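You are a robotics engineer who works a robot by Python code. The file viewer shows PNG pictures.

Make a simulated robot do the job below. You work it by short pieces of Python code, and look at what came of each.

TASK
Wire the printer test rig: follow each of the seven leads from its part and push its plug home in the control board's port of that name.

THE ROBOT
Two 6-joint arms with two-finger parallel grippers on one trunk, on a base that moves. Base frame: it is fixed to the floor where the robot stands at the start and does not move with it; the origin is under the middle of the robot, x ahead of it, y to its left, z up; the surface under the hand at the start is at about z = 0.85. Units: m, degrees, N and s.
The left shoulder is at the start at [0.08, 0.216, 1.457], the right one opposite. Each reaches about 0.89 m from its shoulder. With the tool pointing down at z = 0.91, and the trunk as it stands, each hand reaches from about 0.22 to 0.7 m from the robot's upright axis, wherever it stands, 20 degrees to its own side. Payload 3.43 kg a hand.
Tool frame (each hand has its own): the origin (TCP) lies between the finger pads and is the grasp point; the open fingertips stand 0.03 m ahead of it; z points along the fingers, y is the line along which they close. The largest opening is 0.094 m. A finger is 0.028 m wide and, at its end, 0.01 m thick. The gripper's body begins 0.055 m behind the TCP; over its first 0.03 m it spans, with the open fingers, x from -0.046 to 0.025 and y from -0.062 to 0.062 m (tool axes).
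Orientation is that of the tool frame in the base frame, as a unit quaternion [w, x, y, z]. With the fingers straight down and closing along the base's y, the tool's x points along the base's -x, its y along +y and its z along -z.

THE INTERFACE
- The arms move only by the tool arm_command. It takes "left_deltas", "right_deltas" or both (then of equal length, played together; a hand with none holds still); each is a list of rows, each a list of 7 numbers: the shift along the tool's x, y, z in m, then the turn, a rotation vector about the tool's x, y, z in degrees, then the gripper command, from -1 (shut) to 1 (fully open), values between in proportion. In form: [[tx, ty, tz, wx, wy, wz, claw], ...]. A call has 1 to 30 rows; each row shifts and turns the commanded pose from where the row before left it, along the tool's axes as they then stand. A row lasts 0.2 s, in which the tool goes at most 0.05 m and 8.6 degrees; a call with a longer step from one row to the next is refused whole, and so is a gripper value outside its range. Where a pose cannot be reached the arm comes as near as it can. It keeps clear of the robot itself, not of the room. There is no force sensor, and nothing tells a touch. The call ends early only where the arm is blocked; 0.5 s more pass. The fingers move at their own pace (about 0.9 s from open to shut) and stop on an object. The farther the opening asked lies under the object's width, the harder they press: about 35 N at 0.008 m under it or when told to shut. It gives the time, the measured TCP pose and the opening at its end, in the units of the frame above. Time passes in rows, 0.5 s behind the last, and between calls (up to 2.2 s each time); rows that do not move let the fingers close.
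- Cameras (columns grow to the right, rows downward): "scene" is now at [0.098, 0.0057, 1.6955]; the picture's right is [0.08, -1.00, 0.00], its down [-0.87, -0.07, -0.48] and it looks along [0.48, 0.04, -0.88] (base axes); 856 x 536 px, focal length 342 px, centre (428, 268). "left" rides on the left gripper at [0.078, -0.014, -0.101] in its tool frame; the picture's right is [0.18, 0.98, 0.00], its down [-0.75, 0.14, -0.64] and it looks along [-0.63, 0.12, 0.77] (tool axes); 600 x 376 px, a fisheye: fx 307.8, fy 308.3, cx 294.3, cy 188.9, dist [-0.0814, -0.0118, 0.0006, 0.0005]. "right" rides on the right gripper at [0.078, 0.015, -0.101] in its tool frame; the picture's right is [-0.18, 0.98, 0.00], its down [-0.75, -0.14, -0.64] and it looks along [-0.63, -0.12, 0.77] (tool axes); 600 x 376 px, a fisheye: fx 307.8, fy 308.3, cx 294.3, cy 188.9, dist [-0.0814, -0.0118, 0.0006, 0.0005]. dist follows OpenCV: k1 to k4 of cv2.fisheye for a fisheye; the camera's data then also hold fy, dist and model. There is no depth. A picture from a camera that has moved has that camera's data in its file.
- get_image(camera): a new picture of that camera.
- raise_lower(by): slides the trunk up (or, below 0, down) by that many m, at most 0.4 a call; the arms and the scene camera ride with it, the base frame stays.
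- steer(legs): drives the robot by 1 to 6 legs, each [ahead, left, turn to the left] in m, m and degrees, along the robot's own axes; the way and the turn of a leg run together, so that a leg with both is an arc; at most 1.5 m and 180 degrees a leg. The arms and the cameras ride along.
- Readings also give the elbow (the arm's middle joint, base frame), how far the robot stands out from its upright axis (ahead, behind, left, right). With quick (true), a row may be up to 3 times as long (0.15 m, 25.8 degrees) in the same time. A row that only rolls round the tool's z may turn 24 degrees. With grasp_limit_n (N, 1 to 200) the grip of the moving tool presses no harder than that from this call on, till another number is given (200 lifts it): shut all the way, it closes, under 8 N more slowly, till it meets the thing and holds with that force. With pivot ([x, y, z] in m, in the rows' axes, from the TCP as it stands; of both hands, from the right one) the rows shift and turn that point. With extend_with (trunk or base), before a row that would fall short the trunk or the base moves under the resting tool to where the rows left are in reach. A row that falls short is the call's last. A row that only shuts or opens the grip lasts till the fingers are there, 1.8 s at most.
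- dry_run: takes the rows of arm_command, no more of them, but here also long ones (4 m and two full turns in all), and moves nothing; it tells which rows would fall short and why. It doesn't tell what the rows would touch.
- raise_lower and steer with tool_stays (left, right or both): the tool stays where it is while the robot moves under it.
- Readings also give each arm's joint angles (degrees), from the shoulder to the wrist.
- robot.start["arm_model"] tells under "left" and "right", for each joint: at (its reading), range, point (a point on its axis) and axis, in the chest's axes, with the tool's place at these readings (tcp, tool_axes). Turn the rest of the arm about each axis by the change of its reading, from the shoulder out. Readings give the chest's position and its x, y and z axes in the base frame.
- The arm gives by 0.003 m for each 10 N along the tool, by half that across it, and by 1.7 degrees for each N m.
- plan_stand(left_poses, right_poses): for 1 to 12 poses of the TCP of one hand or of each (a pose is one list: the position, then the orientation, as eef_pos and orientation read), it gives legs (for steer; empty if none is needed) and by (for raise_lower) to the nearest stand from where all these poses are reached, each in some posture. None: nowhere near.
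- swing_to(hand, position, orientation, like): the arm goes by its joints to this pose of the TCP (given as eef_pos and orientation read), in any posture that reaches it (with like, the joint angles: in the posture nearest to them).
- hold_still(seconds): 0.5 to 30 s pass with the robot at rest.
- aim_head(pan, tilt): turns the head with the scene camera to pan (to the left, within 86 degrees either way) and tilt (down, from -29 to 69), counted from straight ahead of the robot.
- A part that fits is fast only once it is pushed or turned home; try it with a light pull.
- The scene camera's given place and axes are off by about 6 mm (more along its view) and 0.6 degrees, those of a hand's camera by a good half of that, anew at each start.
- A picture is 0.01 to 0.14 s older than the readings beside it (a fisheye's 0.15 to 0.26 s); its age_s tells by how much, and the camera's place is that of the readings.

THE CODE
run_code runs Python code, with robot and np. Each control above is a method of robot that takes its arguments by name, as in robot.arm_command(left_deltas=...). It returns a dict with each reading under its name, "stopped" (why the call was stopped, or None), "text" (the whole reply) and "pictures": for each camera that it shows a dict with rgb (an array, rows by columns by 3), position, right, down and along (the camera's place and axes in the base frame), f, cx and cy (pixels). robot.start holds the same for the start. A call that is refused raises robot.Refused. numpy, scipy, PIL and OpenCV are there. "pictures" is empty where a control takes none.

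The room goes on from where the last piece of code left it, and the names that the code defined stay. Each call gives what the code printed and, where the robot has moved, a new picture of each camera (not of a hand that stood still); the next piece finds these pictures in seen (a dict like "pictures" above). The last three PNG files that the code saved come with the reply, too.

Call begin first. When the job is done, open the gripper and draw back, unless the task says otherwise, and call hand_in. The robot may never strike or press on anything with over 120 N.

Request:
begin()

```text
The code runs in /workdir/runs/start0.
time: 0.0
left_eef_pos: [0.2722, 0.2782, 0.9996]
left_orientation: [0.0, 0.001, 1.0, 0.0]
left_finger_gap: 0.0943
left_joint angles: [18.1, -22.0, 0.0, 136.6, 0.0, -114.5, -18.1]
left_elbow: [-0.0139, 0.1842, 1.1045]
right_eef_pos: [0.4542, -0.0779, 1.0002]
right_orientation: [0.0, 0.0, 1.0, 0.0]
right_finger_gap: 0.0943
right_joint angles: [-20.2, 9.3, 0.0, 105.6, 0.0, -114.9, 20.2]
right_elbow: [0.1679, -0.185, 1.1059]
trunk travel left (down, up): [-0.788, 0.052]
robot x, y, heading: [0.0008, -0.0015, -0.2]
stands out: [0.505, 0.332, 0.341, 0.305]
chest position: [-0.0007, -0.0, 1.4562]
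chest axes: [[1.0, 0.0, -0.0001], [0.0, 1.0, 0.0], [0.0001, 0.0, 1.0]]
head pan, tilt: [4.8, 61.3]
at 0 s; pictures: scene, right, left
```

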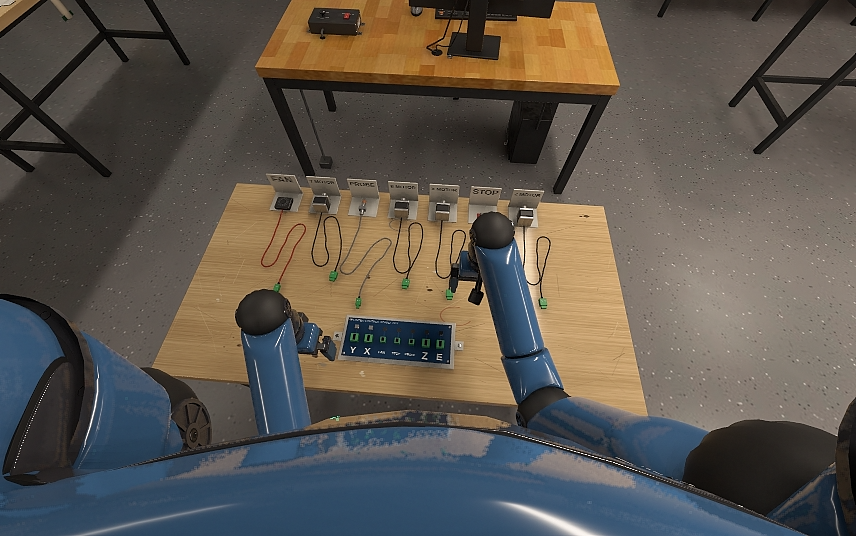

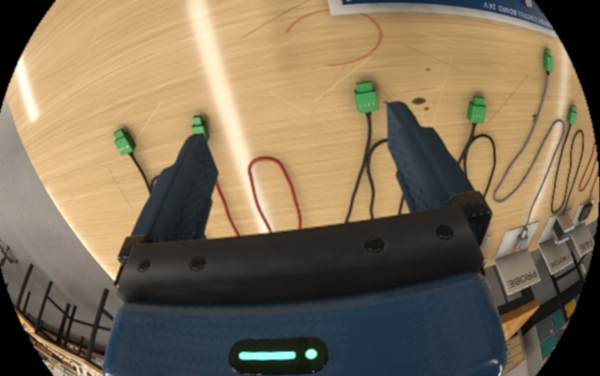

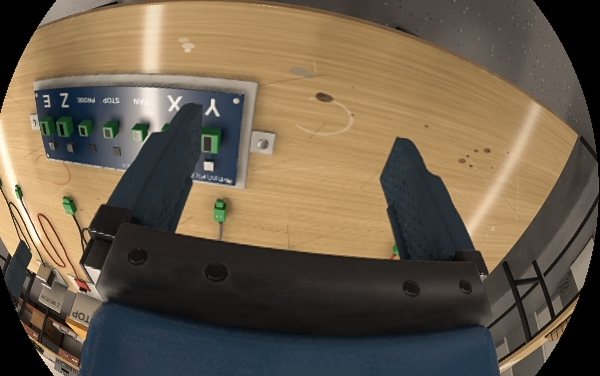

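```python
import cv2, json
from PIL import Image
print(robot.start.keys())
for k,v in robot.start.items():
    if k not in('pictures','text'): print(k,v)
for c,p in robot.start['pictures'].items():
    print(c,{k:v for k,v in p.items() if k!='rgb'})
def crop(img,x0,y0,x1,y1,s,name):
    a=img[y0:y1,x0:x1]
    a=cv2.resize(a,None,fx=s,fy=s,interpolation=cv2.INTER_CUBIC)
    Image.fromarray(a).save(name)
P=robot.start['pictures']
crop(P['scene']['rgb'],240,160,580,390,4,'a.png')
import os;print(os.getcwd(),os.listdir('.'))
```

```text
dict_keys(['stopped', 'text', 'time', 'left_eef_pos', 'left_orientation', 'left_finger_gap', 'left_joint angles', 'left_elbow', 'right_eef_pos', 'right_orientation', 'right_finger_gap', 'right_joint angles', 'right_elbow', 'trunk travel left (down, up)', 'robot x, y, heading', 'stands out', 'chest position', 'chest axes', 'head pan, tilt', 'pictures', 'arm_model'])
stopped None
time 0.0
left_eef_pos [0.2722, 0.2782, 0.9996]
left_orientation [0.0, 0.001, 1.0, 0.0]
left_finger_gap 0.0943
left_joint angles [18.1, -22.0, 0.0, 136.6, 0.0, -114.5, -18.1]
left_elbow [-0.0139, 0.1842, 1.1045]
right_eef_pos [0.4542, -0.0779, 1.0002]
right_orientation [0.0, 0.0, 1.0, 0.0]
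right_finger_gap 0.0943
right_joint angles [-20.2, 9.3, 0.0, 105.6, 0.0, -114.9, 20.2]
right_elbow [0.1679, -0.185, 1.1059]
trunk travel left (down, up) [-0.788, 0.052]
robot x, y, heading [0.0008, -0.0015, -0.2]
stands out [0.505, 0.332, 0.341, 0.305]
chest position [-0.0007, -0.0, 1.4562]
chest axes [[1.0, 0.0, -0.0001], [0.0, 1.0, 0.0], [0.0001, 0.0, 1.0]]
head pan, tilt [4.8, 61.3]
arm_model {'left': {'at': [18.1, -22.02, 0.0, 136.56, 0.0, -114.54, -18.1], 'range': [[-107.0, 107.0], [-66.0, 124.0], [0.0, 0.0], [2.0, 147.0], [-164.0, 164.0], [-115.0, 115.0], [-172.0, 172.0]], 'point': [[0.0798, 0.2156, 0.1021], [0.0798, 0.2156, 0.0002], [0.0411, 0.2029, -0.1006], [-0.0167, 0.184, -0.3497], [0.0858, 0.2175, -0.3411], [0.2725, 0.2786, -0.2514], [0.2725, 0.2786, -0.3214]], 'axis': [[-0.0001, 0.0, 1.0], [0.3107, -0.9505, 0.0], [0.0, 0.0, 0.0], [0.3107, -0.9505, 0.0], [-0.8645, -0.2826, -0.4155], [0.3107, -0.9505, 0.0], [-0.0003, -0.0001, 1.0]], 'slides': [False, False, False, False, False, False, False], 'tcp': [0.2725, 0.2786, -0.4564], 'tool_axes': [[-1.0, 0.0, -0.0003], [0.0, 1.0, 0.0001], [0.0003, 0.0001, -1.0]]}, 'right': {'at': [-20.21, 9.29, 0.0, 105.61, 0.0, -114.89, 20.21], 'range': [[-107.0, 107.0], [-66.0, 124.0], [0.0, 0.0], [2.0, 147.0], [-164.0, 164.0], [-115.0, 115.0], [-172.0, 172.0]], 'point': [[0.0798, -0.2157, 0.1021], [0.0798, -0.2157, 0.0002], [0.0963, -0.2096, -0.1071], [0.169, -0.1828, -0.3515], [0.2701, -0.1456, -0.3423], [0.4539, -0.0779, -0.2513], [0.4539, -0.0779, -0.3213]], 'axis': [[0.0001, 0.0, -1.0], [0.3455, -0.9384, 0.0], [0.0, 0.0, 0.0], [0.3455, -0.9384, 0.0], [0.8512, 0.3134, 0.4211], [0.3455, -0.9384, 0.0001], [0.0002, 0.0, -1.0]], 'slides': [False, False, False, False, False, False, False], 'tcp': [0.454, -0.0779, -0.4563], 'tool_axes':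 [[-1.0, 0.0, -0.0002], [0.0, 1.0, 0.0], [0.0002, 0.0, -1.0]]}}
scene {'position': array([0.098 , 0.0057, 1.6955]), 'right': array([ 0.0829, -0.9966,  0.    ]), 'down': array([-0.8739, -0.0727, -0.4806]), 'along': array([ 0.479 ,  0.0398, -0.8769]), 'f': 341.7, 'cx': 428.0, 'cy': 268.0, 'age_s': 0.112}
right {'position': array([ 0.3762, -0.0642,  1.1024]), 'right': array([1.839e-01, 9.829e-01, 4.000e-04]), 'down': array([ 0.7539, -0.1413,  0.6417]), 'along': array([ 0.6307, -0.1178, -0.767 ]), 'f': 307.8, 'cx': 294.3, 'cy': 188.9, 'fy': 308.3, 'dist': array([-0.0814, -0.0118,  0.0006,  0.0005]), 'model': 'fisheye', 'age_s': 0.207}
left {'position': array([0.1944, 0.263 , 1.1001]), 'right': array([-1.840e-01,  9.829e-01,  4.000e-04]), 'down': array([0.7529, 0.1407, 0.643 ]), 'along': array([ 0.6319,  0.1186, -0.7659]), 'f': 307.8, 'cx': 294.3, 'cy': 188.9, 'fy': 308.3, 'dist': array([-0.0814, -0.0118,  0.0006,  0.0005]), 'model': 'fisheye', 'age_s': 0.186}
/workdir/runs/start0 ['now.json', '.link', '.new', 'a.png', '.mark', '.shown', 'printed.txt', 'pics']
at 0 s; pictures: a.png
```

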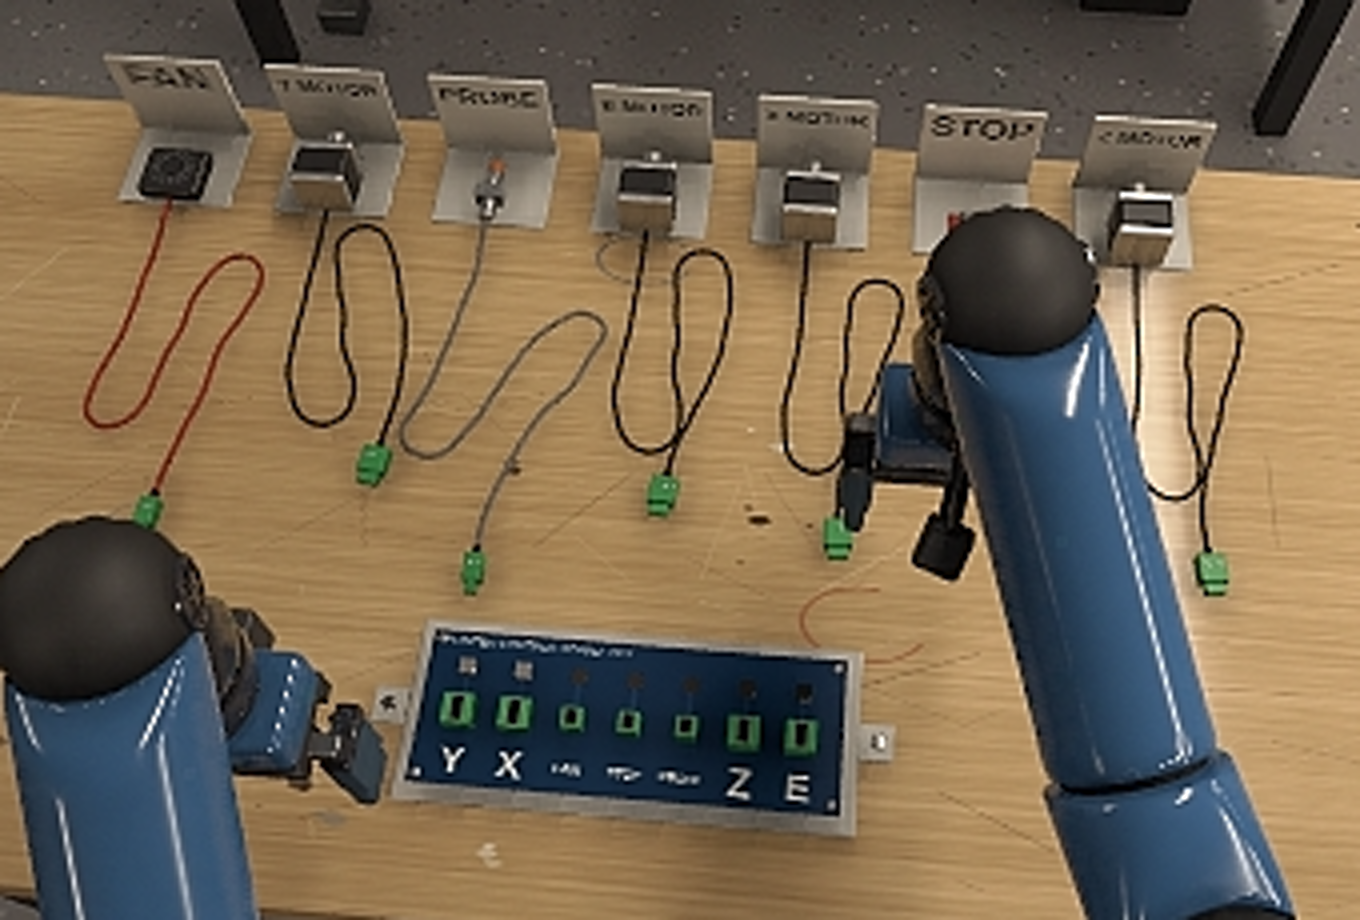

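```python
lib = r'''
import numpy as np, cv2, pickle
from PIL import Image
from scipy.spatial.transform import Rotation as Rot, Slerp
np.set_printoptions(precision=4, suppress=True, linewidth=150)
def q2R(q): return Rot.from_quat([q[1],q[2],q[3],q[0]]).as_matrix()
def R2q(R):
    q=Rot.from_matrix(R).as_quat(); return [float(q[3]),float(q[0]),float(q[1]),float(q[2])]
def rx(d): return Rot.from_euler('x',d,degrees=True).as_matrix()
def ry(d): return Rot.from_euler('y',d,degrees=True).as_matrix()
def rz(d): return Rot.from_euler('z',d,degrees=True).as_matrix()
DOWN=np.diag([-1.,1,-1])
def camR(p):
    M=np.stack([p['right'],p['down'],p['along']],1)
    U,_,Vt=np.linalg.svd(M); return U@Vt
def ray_c(p,uv):
    uv=np.atleast_2d(np.array(uv,float))
    x=(uv[:,0]-p['cx'])/p['f']; y=(uv[:,1]-p['cy'])/p.get('fy',p['f'])
    if p.get('model')=='fisheye':
        k=p['dist']; td=np.hypot(x,y); t=td.copy()
        for _ in range(15):
            f=t*(1+k[0]*t**2+k[1]*t**4+k[2]*t**6+k[3]*t**8)-td
            df=1+3*k[0]*t**2+5*k[1]*t**4+7*k[2]*t**6+9*k[3]*t**8
            t-=f/df
        s=np.sin(t)/np.maximum(td,1e-9)
        d=np.stack([x*s,y*s,np.cos(t)],1)
    else:
        d=np.stack([x,y,np.ones_like(x)],1); d/=np.linalg.norm(d,axis=1)[:,None]
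    return d
def ray(p,uv): return ray_c(p,uv)@camR(p).T
def proj_c(p,X):
    if p.get('model')=='fisheye':
        k=p['dist']; r=np.hypot(X[:,0],X[:,1]); t=np.arctan2(r,X[:,2])
        td=t*(1+k[0]*t**2+k[1]*t**4+k[2]*t**6+k[3]*t**8); s=td/np.maximum(r,1e-12)
        return np.stack([p['cx']+p['f']*X[:,0]*s,p['cy']+p['fy']*X[:,1]*s],1)
    return np.stack([p['cx']+p['f']*X[:,0]/X[:,2],p['cy']+p['f']*X[:,1]/X[:,2]],1)
def proj(p,X):
    X=np.atleast_2d(np.array(X,float))
    return proj_c(p,(X-p['position'])@camR(p))
def onz(p,uv,z):
    d=ray(p,uv); t=(z-p['position'][2])/d[:,2]
    return p['position']+d*t[:,None]
def tri(obs):
    A=np.zeros((3,3));b=np.zeros(3)
    for p,uv in obs:
        d=ray(p,uv)[0]; M=np.eye(3)-np.outer(d,d); A+=M; b+=M@p['position']
    X=np.linalg.solve(A,b)
    return X,[np.round(proj(p,X)[0]-uv,1) for p,uv in obs]
def ortho(p,c,w,h,z,res=0.0002):
    # top view, up = +x, right = -y
    W=int(w/res);H=int(h/res)
    u,v=np.meshgrid(np.arange(W),np.arange(H))
    X=np.stack([c[0]-(v-H/2)*res,c[1]-(u-W/2)*res,np.full(u.shape,z)],-1).reshape(-1,3)
    uv=proj(p,X).astype(np.float32).reshape(H,W,2)
    return cv2.remap(p['rgb'],uv[...,0],uv[...,1],cv2.INTER_CUBIC)
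def save(a,name): Image.fromarray(np.ascontiguousarray(a)).save(name)
def zoom(img,cx,cy,w,h,s,grid=0):
    x0=int(round(cx-w/2));y0=int(round(cy-h/2))
    M=np.array([[s,0,-(x0-0.5)*s-0.5],[0,s,-(y0-0.5)*s-0.5]],float)
    a=cv2.warpAffine(np.ascontiguousarray(img),M,(int(w*s),int(h*s)),flags=cv2.INTER_CUBIC)
    if grid:
        for x in range((x0//grid+1)*grid,x0+w,grid):
            X=int(round(M[0,0]*x+M[0,2])); cv2.line(a,(X,0),(X,8),(255,255,0),1); cv2.putText(a,str(x),(X-12,20),0,0.4,(255,255,0),1)
        for y in range((y0//grid+1)*grid,y0+h,grid):
            Y=int(round(M[1,1]*y+M[1,2])); cv2.line(a,(0,Y),(8,Y),(255,255,0),1); cv2.putText(a,str(y),(10,Y+4),0,0.4,(255,255,0),1)
    return a,M
'''
open('lib.py','w').write(lib); exec(lib)
S=dict(robot.start)
GR={'left':1.0,'right':1.0}
def upd(r):
    for k,v in r.items():
        if k not in('pictures',): S[k]=v
    if r.get('stopped'): print('STOPPED',r['stopped'])
    return r
def pose(h): return np.array(S[h+'_eef_pos'],float),q2R(S[h+'_orientation'])
def mkrows(p0,R0,p1,R1,g,step=0.03,ang=7.5,nmin=1):
    rv=Rot.from_matrix(R0.T@R1).as_rotvec()
    n=max(nmin,int(np.ceil(np.linalg.norm(p1-p0)/step)),int(np.ceil(np.degrees(np.linalg.norm(rv))/ang)))
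    rows=[];R=R0.copy()
    for i in range(n):
        rows.append([float(x) for x in list(R.T@(p1-p0)/n)+list(np.degrees(rv)/n)]+[float(g)])
        R=R@Rot.from_rotvec(rv/n).as_matrix()
    return rows
def move(h,p=None,R=None,g=None,step=0.03,ang=7.5,nmin=1,**kw):
    p0,R0=pose(h)
    p=p0 if p is None else np.array(p,float); R=R0 if R is None else R
    if g is not None: GR[h]=g
    rows=mkrows(p0,R0,p,R,GR[h],step,ang,nmin)
    for i in range(0,len(rows),30):
        r=upd(robot.arm_command(**{h+'_deltas':rows[i:i+30]},**kw))
        if r['stopped']: break
    p1,R1=pose(h)
    print(h,'at',p1,'err mm',np.round((p1-p)*1000,1),'ang',round(np.degrees(Rot.from_matrix(R.T@R1).magnitude()),2),'gap',S[h+'_finger_gap'],'J',S[h+'_joint angles'])
    return r
def dry(h,p,R):
    p0,R0=pose(h)
    return robot.dry_run(**{h+'_deltas':mkrows(p0,R0,np.array(p,float),R,GR[h],0.1,20)})['text']
def snap(c):
    r=upd(robot.get_image(camera=c)); p=dict(r['pictures'][c])
    if c!='scene': p['tcp'],p['Rt']=pose(c); p['gap']=S[c+'_finger_gap']
    return p
ps=P['scene']
pts={'fan':(277,288),'Y':(333,276),'probe':(358,302),'E':(405,283),'X':(449,294),'Z':(543,303),'pY':(354,337),'pX':(368,338),'pE':(440,344),'fanpart':(282,210),'Zpart':(524,226)}
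for k,v in pts.items(): print(k,onz(ps,v,0.86))
print(tri([(ps,(354.3,337.3)),(P['left'],(210,142))]))
print(tri([(ps,(449.3,294)),(P['right'],(367,97))]))
print(tri([(ps,(543,303)),(P['right'],(123,141))]))
```

```text
fan [[0.4591 0.4451 0.86  ]]
Y [[0.5076 0.3022 0.86  ]]
probe [[0.4368 0.2196 0.86  ]]
E [[0.5027 0.1022 0.86  ]]
X [[ 0.4799 -0.019   0.86  ]]
Z [[ 0.4745 -0.2677  0.86  ]]
pY [[0.3421 0.2124 0.86  ]]
pX [[0.3425 0.1769 0.86  ]]
pE [[ 0.3422 -0.0039  0.86  ]]
fanpart [[0.7198 0.5078 0.86  ]]
Zpart [[ 0.7208 -0.2305  0.86  ]]
(array([0.342 , 0.2119, 0.868 ]), [array([-0.7, -1.2]), array([-1.7, -3.4])])
(array([ 0.4852, -0.0199,  0.8545]), [array([ 0. , -0.9]), array([-0.5, -2.7])])
(array([ 0.4794, -0.2701,  0.8535]), [array([ 0.1, -0.7]), array([-0.2, -1.6])])
at 0 s; pictures: none, as the robot has not moved
```

```python
move('right',[0.49,-0.03,0.915],DOWN)
move('left',[0.35,0.19,0.94],DOWN)
a=snap('right');b=snap('left')
save(zoom(a['rgb'],*proj(a,[0.485,-0.02,0.855])[0],160,120,7,20)[0],'a.png')
save(zoom(b['rgb'],*proj(b,[0.342,0.18,0.865])[0],260,160,5,20)[0],'b.png')
V={'X0':a,'B0':b}
```

```text
right at [ 0.4896 -0.0306  0.9134] err mm [-0.4 -0.6 -1.6] ang 0.0 gap 0.0943 J [-24.2, 15.1, 0.0, 82.3, 0.0, -97.4, 24.2]
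left at [0.3512 0.1923 0.9402] err mm [1.2 2.3 0.2] ang 0.16 gap 0.0943 J [-5.4, -12.8, 0.0, 118.6, -0.1, -105.8, 5.4]
at 3 s; pictures: scene, right, left, a.png, b.png
```

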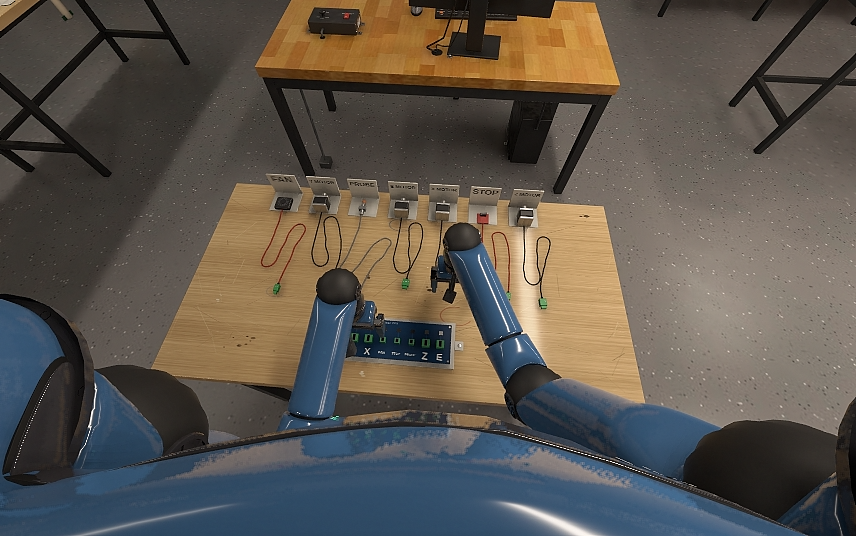

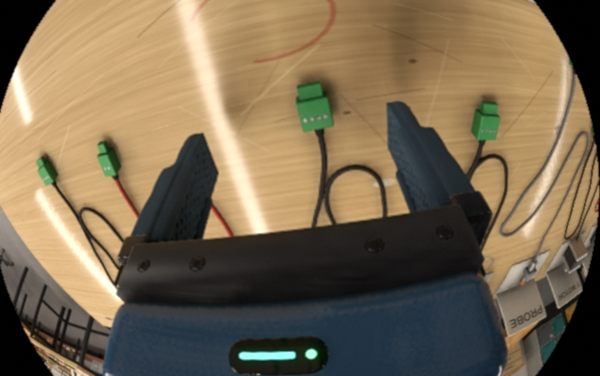

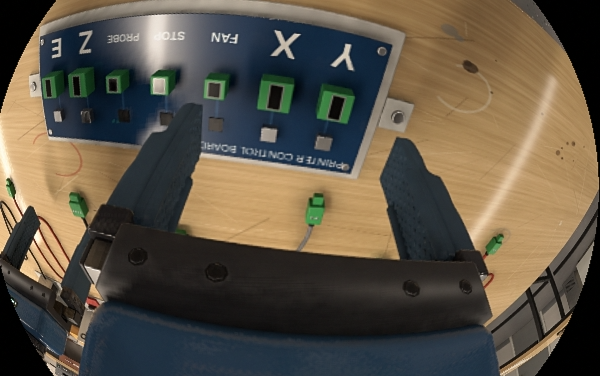

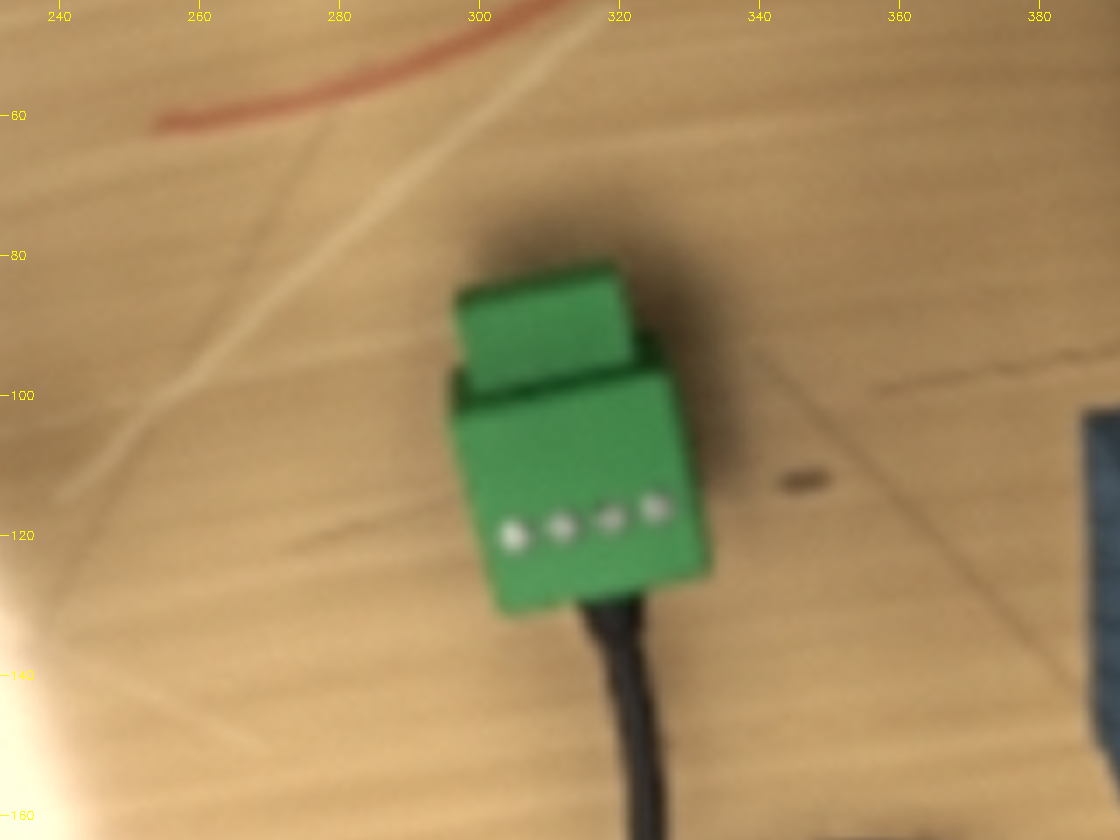

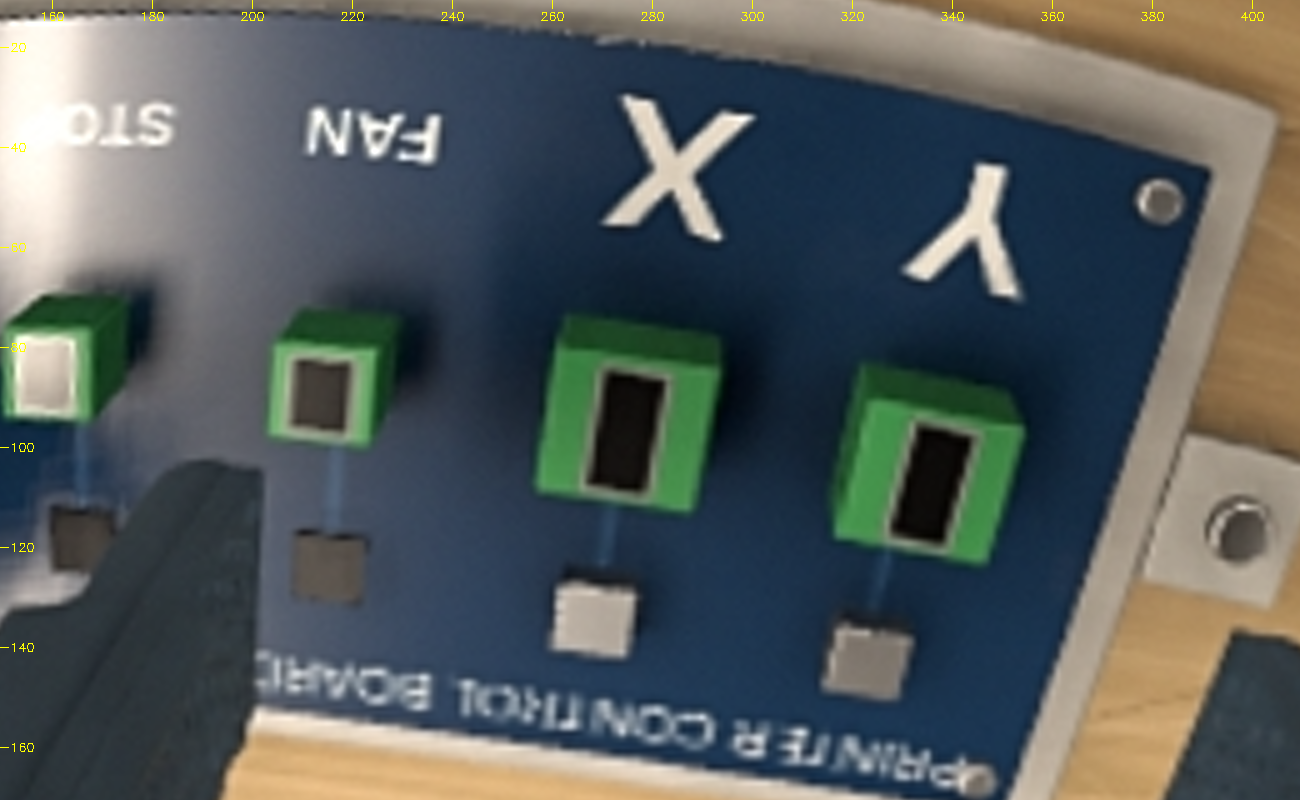

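```python
from scipy.optimize import least_squares
AM=robot.start['arm_model']
def fk(h,q,full=False):
    m=AM[h]; R=np.eye(3); t=np.zeros(3); pts=[]
    for i in range(7):
        a=np.array(m['axis'][i]);c=np.array(m['point'][i])
        pts.append(R@c+t)
        if np.linalg.norm(a)<0.5: continue
        Ri=Rot.from_rotvec(a/np.linalg.norm(a)*np.radians(q[i]-m['at'][i])).as_matrix()
        t=t+R@(c-Ri@c); R=R@Ri
    if full: return pts
    return R@np.array(m['tcp'])+t, R@np.array(m['tool_axes']).T
def ik(h,p,R,q0,chest=(0,0,1.4562,0),bounded=True):
    Rc=rz(chest[3]); pc=Rc.T@(np.array(p)-np.array(chest[:3])); Rr=Rc.T@R
    idx=[0,1,3,4,5,6]; rg=np.array(AM[h]['range'])[idx]
    def f(x):
        q=np.zeros(7);q[idx]=x; a,B=fk(h,q)
        return np.r_[(a-pc)*10,Rot.from_matrix(Rr.T@B).as_rotvec()]
    x0=np.clip(np.array(q0,float)[idx],rg[:,0]+1,rg[:,1]-1)
    s=least_squares(f,x0,bounds=(rg[:,0],rg[:,1]) if bounded else (-np.inf,np.inf),x_scale=50,max_nfev=60)
    q=np.zeros(7);q[idx]=s.x
    return q,np.linalg.norm(s.fun)
print(fk('left',S['left_joint angles']),S['chest position'])
# grasp: plug nose -x ; tool tilted a toward the nose
def Rgrasp(a,flip,yaw=0): return rz(yaw)@ry(a)@DOWN@(rz(180) if flip else np.eye(3))
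print(Rgrasp(45,0))
for h in ['left']:
  for a in [35,45]:
    for dx in [0,0.1]:
      for dy in [-0.5,-0.4,-0.3,-0.2,0,0.2,0.3,0.4]:
        q,e=ik(h,[0.49-dx,0.216+dy,0.875],Rgrasp(a,0),[0,20,0,60,0,-100,0],(0,0,1.50,0),bounded=False)
        print(h,a,dx,dy,np.round(q),round(e,3))
def planeview(p,o,ex,ey,w,h,res):
    W=int(w/res);H=int(h/res)
    u,v=np.meshgrid(np.arange(W),np.arange(H))
    X=(np.array(o)+((u-W/2)*res)[...,None]*np.array(ex)+((v-H/2)*res)[...,None]*np.array(ey)).reshape(-1,3)
    uv=proj(p,X).astype(np.float32).reshape(H,W,2)
    return cv2.remap(p['rgb'],uv[...,0],uv[...,1],cv2.INTER_CUBIC)
b=V['B0'];Rt=b['Rt']
save(np.hstack([planeview(b,b['tcp']+s*0.047*Rt[:,1],Rt[:,0],Rt[:,2],0.08,0.1,0.0002) for s in(1,-1)]),'a.png')
```

```text
(array([ 0.3502,  0.1904, -0.5155]), array([[-1.    , -0.0005,  0.0005],
       [-0.0005,  1.    ,  0.0017],
       [-0.0005,  0.0017, -1.    ]])) [-0.0006, -0.0, 1.4562]
[[-0.7071  0.     -0.7071]
 [ 0.      1.      0.    ]
 [ 0.7071  0.     -0.7071]]
left 35 0 -0.5 [-46.  48.   0.  12.  22. -47.  39.] 0.856
left 35 0 -0.4 [-38.  47.   0.  12.  20. -61.  33.] 0.561
left 35 0 -0.3 [-30.  46.   0.  12.  16. -72.  25.] 0.343
left 35 0 -0.2 [-21.  45.   0.  12.  12. -81.  17.] 0.188
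left 35 0 0 [  0.  43.   0.  12.  -0. -87.  -0.] 0.063
left 35 0 0.2 [ 21.  45.   0.  12. -12. -81. -17.] 0.189
left 35 0 0.3 [ 30.  46.   0.  12. -16. -72. -25.] 0.344
left 35 0 0.4 [ 38.  47.   0.  12. -20. -61. -33.] 0.563
left 35 0.1 -0.5 [-51.  47.   0.  12.  25. -57.  43.] 0.557
left 35 0.1 -0.4 [-44.  45.   0.  12.  23. -71.  36.] 0.268
left 35 0.1 -0.3 [-35.  43.   0.  12.  19. -83.  28.] 0.045
left 35 0.1 -0.2 [ -25.   25.    0.   45.   14. -102.   24.] 0.0
left 35 0.1 0 [   0.   15.    0.   60.   -0. -110.   -0.] 0.0
left 35 0.1 0.2 [  25.   25.    0.   45.  -14. -102.  -24.] 0.0
left 35 0.1 0.3 [ 35.  43.   0.  12. -19. -83. -28.] 0.047
left 35 0.1 0.4 [ 44.  45.   0.  12. -23. -71. -36.] 0.27
left 45 0 -0.5 [-44.  48.   0.  12.  27. -50.  39.] 0.972
left 45 0 -0.4 [-37.  47.   0.  12.  24. -63.  32.] 0.692
left 45 0 -0.3 [-29.  46.   0.  12.  19. -74.  25.] 0.485
left 45 0 -0.2 [-20.  45.   0.  12.  14. -83.  17.] 0.338
left 45 0 0 [  0.  43.   0.  12.  -0. -89.  -0.] 0.22
left 45 0 0.2 [ 20.  45.   0.  12. -14. -83. -17.] 0.339
left 45 0 0.3 [ 29.  46.   0.  12. -19. -74. -25.] 0.486
left 45 0 0.4 [ 37.  47.   0.  12. -24. -63. -32.] 0.694
left 45 0.1 -0.5 [-50.  46.   0.  12.  30. -59.  41.] 0.674
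left 45 0.1 -0.4 [-42.  45.   0.  12.  27. -73.  34.] 0.399
left 45 0.1 -0.3 [-34.  42.   0.  12.  23. -85.  27.] 0.186
left 45 0.1 -0.2 [-24.  40.   0.  12.  17. -93.  19.] 0.031
left 45 0.1 0 [   0.   24.    0.   42.   -0. -111.   -0.] 0.0
left 45 0.1 0.2 [ 24.  40.   0.  12. -17. -93. -19.] 0.032
left 45 0.1 0.3 [ 34.  43.   0.  12. -23. -85. -27.] 0.188
left 45 0.1 0.4 [ 42.  45.   0.  12. -27. -73. -34.] 0.401
at 3 s; pictures: a.png
```

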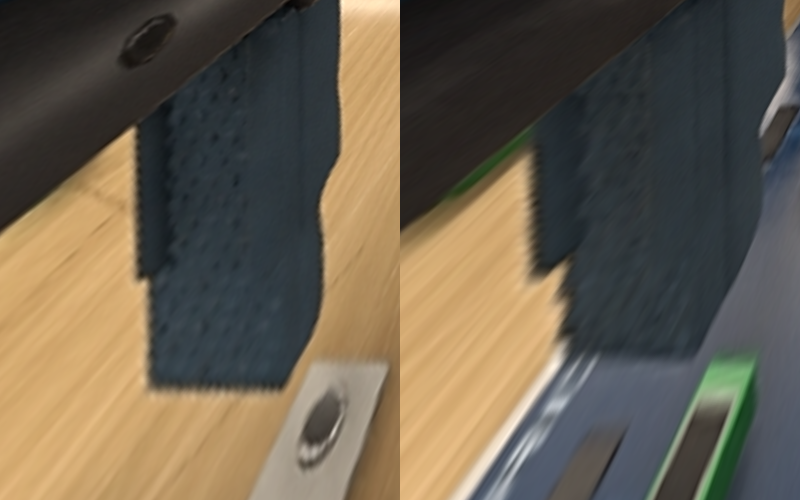

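```python
print(onz(ps,[(155,367),(643,402),(237,184),(604,207)],0.85))
move('left',[0.40,0.16,0.98],DOWN)
move('right',[0.42,-0.08,1.03],DOWN)
Rr=rz(90)@ry(-60)@DOWN
print(dry('right',[0.40,-0.02,1.03],Rr))
move('right',[0.40,-0.02,1.03],Rr)
a=snap('right')
lp,lR=pose('left')
save(planeview(a,lp-0.047*lR[:,1]-0.05*lR[:,2]+0.02*lR[:,0],lR[:,0],lR[:,2],0.2,0.2,0.0002),'a.png')
```

```text
[[ 0.2308  0.6838  0.85  ]
 [ 0.2475 -0.4829  0.85  ]
 [ 0.8195  0.6907  0.85  ]
 [ 0.8223 -0.4865  0.85  ]]
left at [0.3987 0.1577 0.9795] err mm [-1.3 -2.3 -0.5] ang 0.2 gap 0.0943 J [-10.3, -3.0, 0.0, 116.6, -0.1, -113.6, 10.3]
right at [ 0.4383 -0.0666  0.9992] err mm [ 18.3  13.4 -30.8] ang 0.16 gap 0.0943 J [-22.6, 7.5, 0.0, 107.9, 0.0, -115.3, 22.6]
every row is in reach
right at [ 0.401  -0.0202  1.0309] err mm [ 1.  -0.2  0.9] ang 0.34 gap 0.0943 J [-3.3, -5.4, 0.0, 109.4, 60.1, -93.8, -76.5]
at 9 s; pictures: scene, right, left, a.png
```

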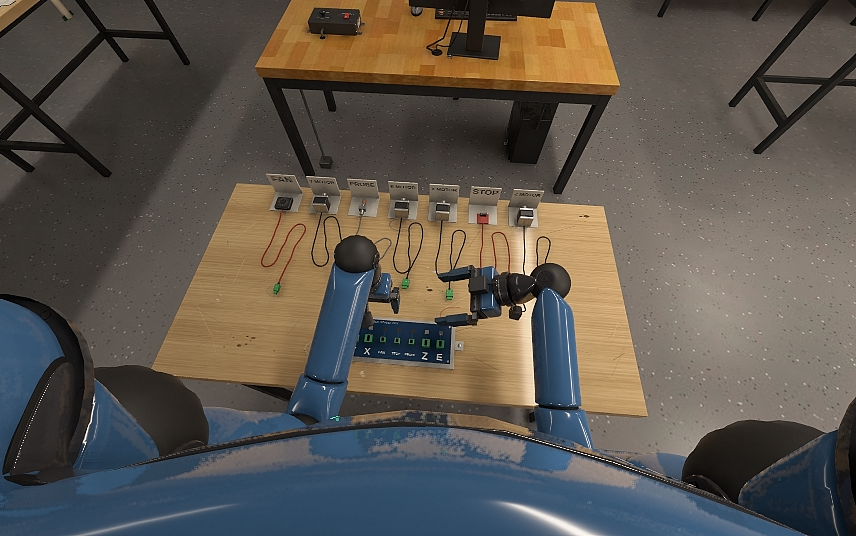

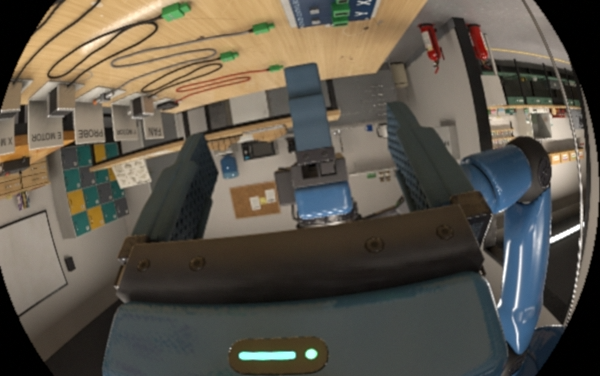

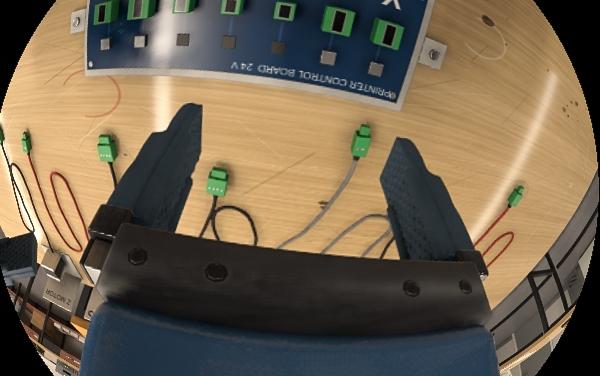

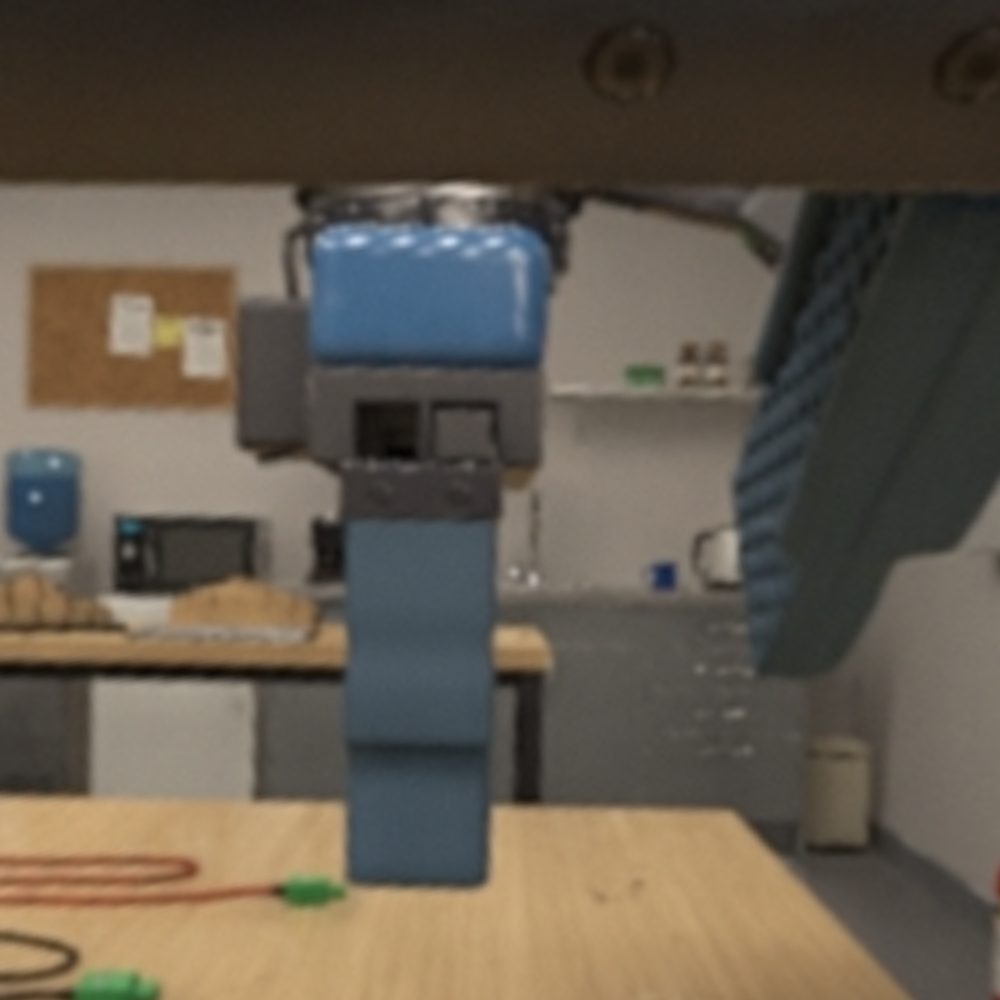

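```python
move('right',[0.45,-0.30,1.0],rz(60)@ry(-30)@DOWN)
def hold(t=0.5): return upd(robot.hold_still(seconds=t))
for i in range(3):
    hold(0.5); print(S['left_eef_pos'],S['left_orientation'],S['right_eef_pos'],S['right_orientation'],S['chest position'])
CMD={h:pose(h) for h in('left','right')}
def rerr(A,B): return np.degrees(Rot.from_matrix(B@A.T).as_rotvec())
def go(h,p=None,R=None,g=None,step=0.03,ang=7.5,nmin=1,wait=0,quiet=False,**kw):
    p0,R0=CMD[h]
    p=p0 if p is None else np.array(p,float); R=R0 if R is None else R
    if g is not None: GR[h]=g
    rows=mkrows(p0,R0,p,R,GR[h],step,ang,nmin)+[[0,0,0,0,0,0,GR[h]]]*wait
    ok=True
    for i in range(0,len(rows),30):
        r=upd(robot.arm_command(**{h+'_deltas':rows[i:i+30]},**kw))
        if r['stopped'] or 'short' in r['text']: ok=False; print(r['text'][:400]); break
    p1,R1=pose(h)
    CMD[h]=(p,R) if ok else (p1,R1)
    if not quiet or not ok: print(h,p1,'err',np.round((p1-p)*1000,1),np.round(rerr(R,R1),2),'gap',S[h+'_finger_gap'],'J',S[h+'_joint angles'])
    if not ok: raise RuntimeError('move not completed')
    return r
LV=[]
for p,R in [([0.34,0.12,0.95],DOWN),([0.35,0.04,0.93],DOWN),([0.34,0.10,0.94],rz(-45)@DOWN),([0.342,0.04,0.94],rz(-90)@DOWN),([0.342,0.04,0.94],rz(-90)@ry(-25)@DOWN),
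            ([0.342,0.03,0.95],rz(-90)@ry(-45)@DOWN),([0.342,0.14,0.95],rz(-90)@ry(-40)@DOWN),([0.342,0.14,0.93],rz(-90)@DOWN),([0.33,0.12,0.95],ry(-25)@DOWN),([0.34,0.16,0.94],rz(50)@DOWN),([0.342,0.16,0.94],rz(90)@DOWN),([0.342,0.08,0.94],rz(90)@ry(-25)@DOWN)]:
    go('left',p,R,wait=3)
    LV.append(snap('left')); print('   ',np.round((LV[-1]['tcp']-p)*1000,1))
save(np.vstack([np.hstack([v['rgb'] for v in LV[i:i+3]]) for i in range(0,12,3)]),'a.png')
```

```text
right at [ 0.4492 -0.2991  1.0004] err mm [-0.8  0.9  0.4] ang 0.3 gap 0.0943 J [28.4, 2.5, 0.0, 108.9, 31.8, -107.9, -77.6]
[0.3985, 0.1581, 0.979] [0.0, 0.001, 1.0, 0.0] [0.4493, -0.2989, 1.0003] [0.224, -0.483, 0.836, 0.132] [-0.0006, -0.0002, 1.4562]
[0.3984, 0.1581, 0.979] [0.0, 0.001, 1.0, 0.0] [0.4493, -0.2989, 1.0003] [0.224, -0.483, 0.836, 0.132] [-0.0006, -0.0001, 1.4562]
[0.3984, 0.1582, 0.979] [0.0, 0.001, 1.0, 0.0] [0.4493, -0.2988, 1.0003] [0.224, -0.483, 0.836, 0.132] [-0.0007, -0.0, 1.4562]
left [0.3396 0.1185 0.9524] err [-0.4 -1.5  2.4] [0.   0.   0.57] gap 0.0943 J [-20.4, -11.6, 0.0, 119.6, 0.0, -108.0, 20.9]
    [-0.4 -1.5  2.4]
left [0.3513 0.0396 0.9313] err [ 1.3 -0.4  1.3] [0.11 0.   0.57] gap 0.0943 J [-33.0, -4.9, 0.0, 109.6, -0.1, -104.7, 33.5]
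    [ 1.3 -0.4  1.3]
left [0.3413 0.0999 0.9406] err [ 1.3 -0.1  0.6] [-0.04 -0.11  0.23] gap 0.0943 J [-23.9, -10.5, 0.0, 116.6, 0.0, -106.1, -20.9]
    [ 1.3 -0.1  0.6]
left [0.3441 0.0404 0.9418] err [2.1 0.4 1.8] [ 0.   -0.16  0.65] gap 0.0943 J [-33.5, -5.6, 0.0, 112.1, 0.0, -106.5, -55.9]
    [2.1 0.4 1.8]
left [0.3445 0.0409 0.9416] err [2.5 0.9 1.6] [-0.08 -0.01  0.33] gap 0.0943 J [-18.6, -12.1, 0.0, 114.8, 23.6, -93.6, -67.7]
    [2.5 0.9 1.6]
left [0.3435 0.0313 0.9512] err [1.5 1.3 1.2] [-0.23  0.06  0.15] gap 0.0943 J [-8.5, -14.4, 0.0, 111.0, 44.5, -88.5, -79.1]
    [1.5 1.3 1.2]
left [0.3435 0.1398 0.9506] err [ 1.5 -0.2  0.6] [-0.05  0.11  0.3 ] gap 0.0943 J [12.4, -13.8, 0.0, 112.5, 40.6, -104.4, -93.5]
    [ 1.5 -0.2  0.6]
left [0.3436 0.141  0.9304] err [1.6 1.  0.4] [ 0.08 -0.08  0.32] gap 0.0943 J [-15.9, -12.7, 0.0, 116.7, 0.0, -104.0, -73.7]
    [1.6 1.  0.4]
left [0.3315 0.1197 0.9506] err [ 1.5 -0.3  0.6] [-0.14 -0.18  0.09] gap 0.0943 J [-30.1, -26.6, 0.0, 127.0, -12.5, -78.4, 30.3]
    [ 1.5 -0.3  0.6]
left [0.3414 0.1594 0.9401] err [ 1.4 -0.6  0.1] [ 0.15 -0.06  0.31] gap 0.0943 J [-12.1, -13.5, 0.0, 119.2, -0.1, -105.7, 62.4]
    [ 1.4 -0.6  0.1]
left [0.3417 0.1604 0.9412] err [-0.3  0.4  1.2] [-0.24 -0.08  0.24] gap 0.0943 J [-11.8, -13.3, 0.0, 119.1, 0.2, -105.7, 102.1]
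    [-0.3  0.4  1.2]
time: 34.6
left_eef_pos: [0.3439, 0.0948, 0.9392]
left_orientation: [-0.129, 0.698, -0.693, -0.126]
left_finger_gap: 0.0943
left_joint angles: [-36.4, -4.2, 0.0, 107.9, -18.5, -115.1, 120.6]
left_elbow: [0.0875, 0.2094, 1.0885]
left hand out of reach, approached as far as the arm can: row 4 (row 4: joint 5 at its end (1 is at the shoulder); short by 0.013 m and 4.0 degrees)
right_eef_pos: [0.4489,
left [0.3439 0.0948 0.9392] err [ 1.9 14.8 -0.8] [-4.22 -0.33  0.34] gap 0.0943 J [-36.4, -4.2, 0.0, 107.9, -18.5, -115.1, 120.6]
Traceback (most recent call last):
  File "code6", line 25, in <module>
    go('left',p,R,wait=3)
    ~~^^^^^^^^^^^^^^^^^^^
  File "code6", line 20, in go
    if not ok: raise RuntimeError('move not completed')
               ^^^^^^^^^^^^^^^^^^^^^^^^^^^^^^^^^^^^^^^^
RuntimeError: move not completed
at 35 s; pictures: scene, right, left
```

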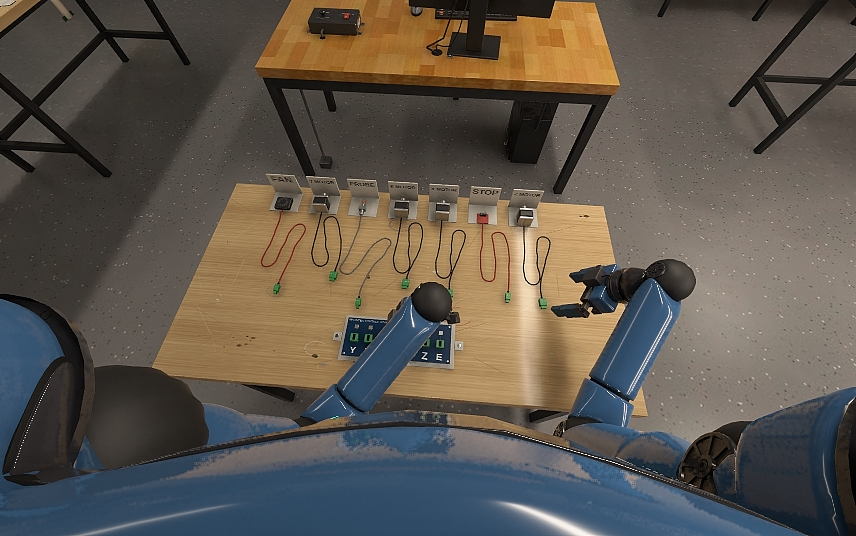

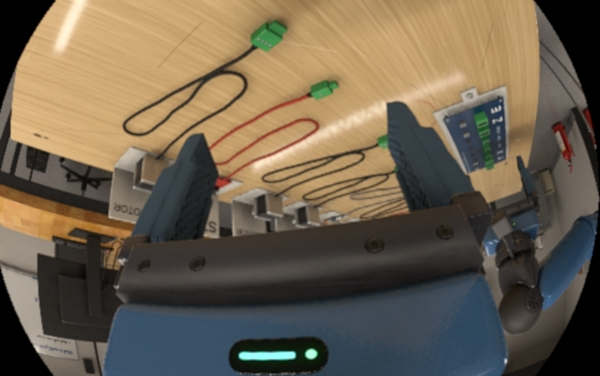

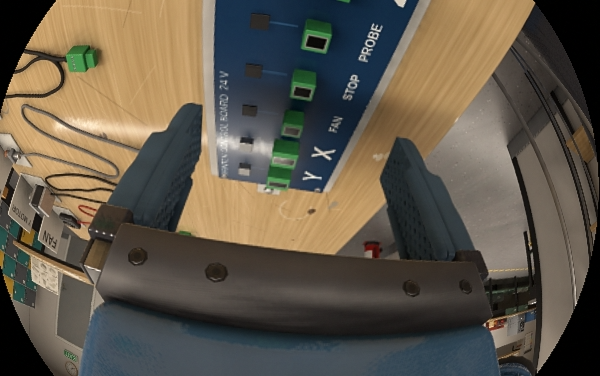

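```python
LV.append(snap('left'))
LV+= [V['B0']]
O=[ortho(v,(0.342,0.104),0.32,0.14,0.858,0.0004) for v in LV]
save(np.vstack([np.hstack(O[i:i+2]) for i in range(0,8,2)]),'a.png')
save(np.vstack([np.hstack(O[i:i+2]) for i in range(8,12,2)]),'b.png')
v=LV[0]; print(v['Rt'].T@(v['position']-v['tcp']), v['Rt'].T@camR(v))
for v in LV: print(v['Rt'].T@(v['position']-v['tcp']), Rot.from_matrix(v['Rt'].T@camR(v)).as_rotvec(degrees=True))
```

```text
[ 0.0776 -0.0145 -0.0995] [[ 0.1828 -0.7534 -0.6316]
 [ 0.9831  0.1399  0.1177]
 [-0.0003 -0.6425  0.7663]]
[ 0.0776 -0.0145 -0.0995] [-33.2703 -27.6282  76.0048]
[ 0.079  -0.014  -0.0997] [-33.2601 -27.5888  75.8496]
[ 0.0768 -0.0152 -0.1011] [-33.2736 -27.527   75.9803]
[ 0.0765 -0.0143 -0.1003] [-33.1542 -27.7294  76.0789]
[ 0.0756 -0.0147 -0.1007] [-33.3452 -27.4318  75.9386]
[ 0.0764 -0.0153 -0.0988] [-33.2871 -27.3972  75.9334]
[ 0.0774 -0.0159 -0.0995] [-33.2931 -27.65    75.8918]
[ 0.0769 -0.0146 -0.1007] [-33.3957 -27.687   75.843 ]
[ 0.0772 -0.0146 -0.1012] [-33.2834 -27.6364  75.8851]
[ 0.0775 -0.0153 -0.1016] [-33.2511 -27.397   75.9315]
[ 0.0786 -0.0164 -0.1005] [-33.2275 -27.5885  75.9325]
[ 0.079  -0.0144 -0.1021] [-33.3487 -27.6395  76.0491]
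[ 0.0784 -0.0166 -0.1001] [-33.1371 -27.4853  75.7128]
at 35 s; pictures: a.png, b.png
```

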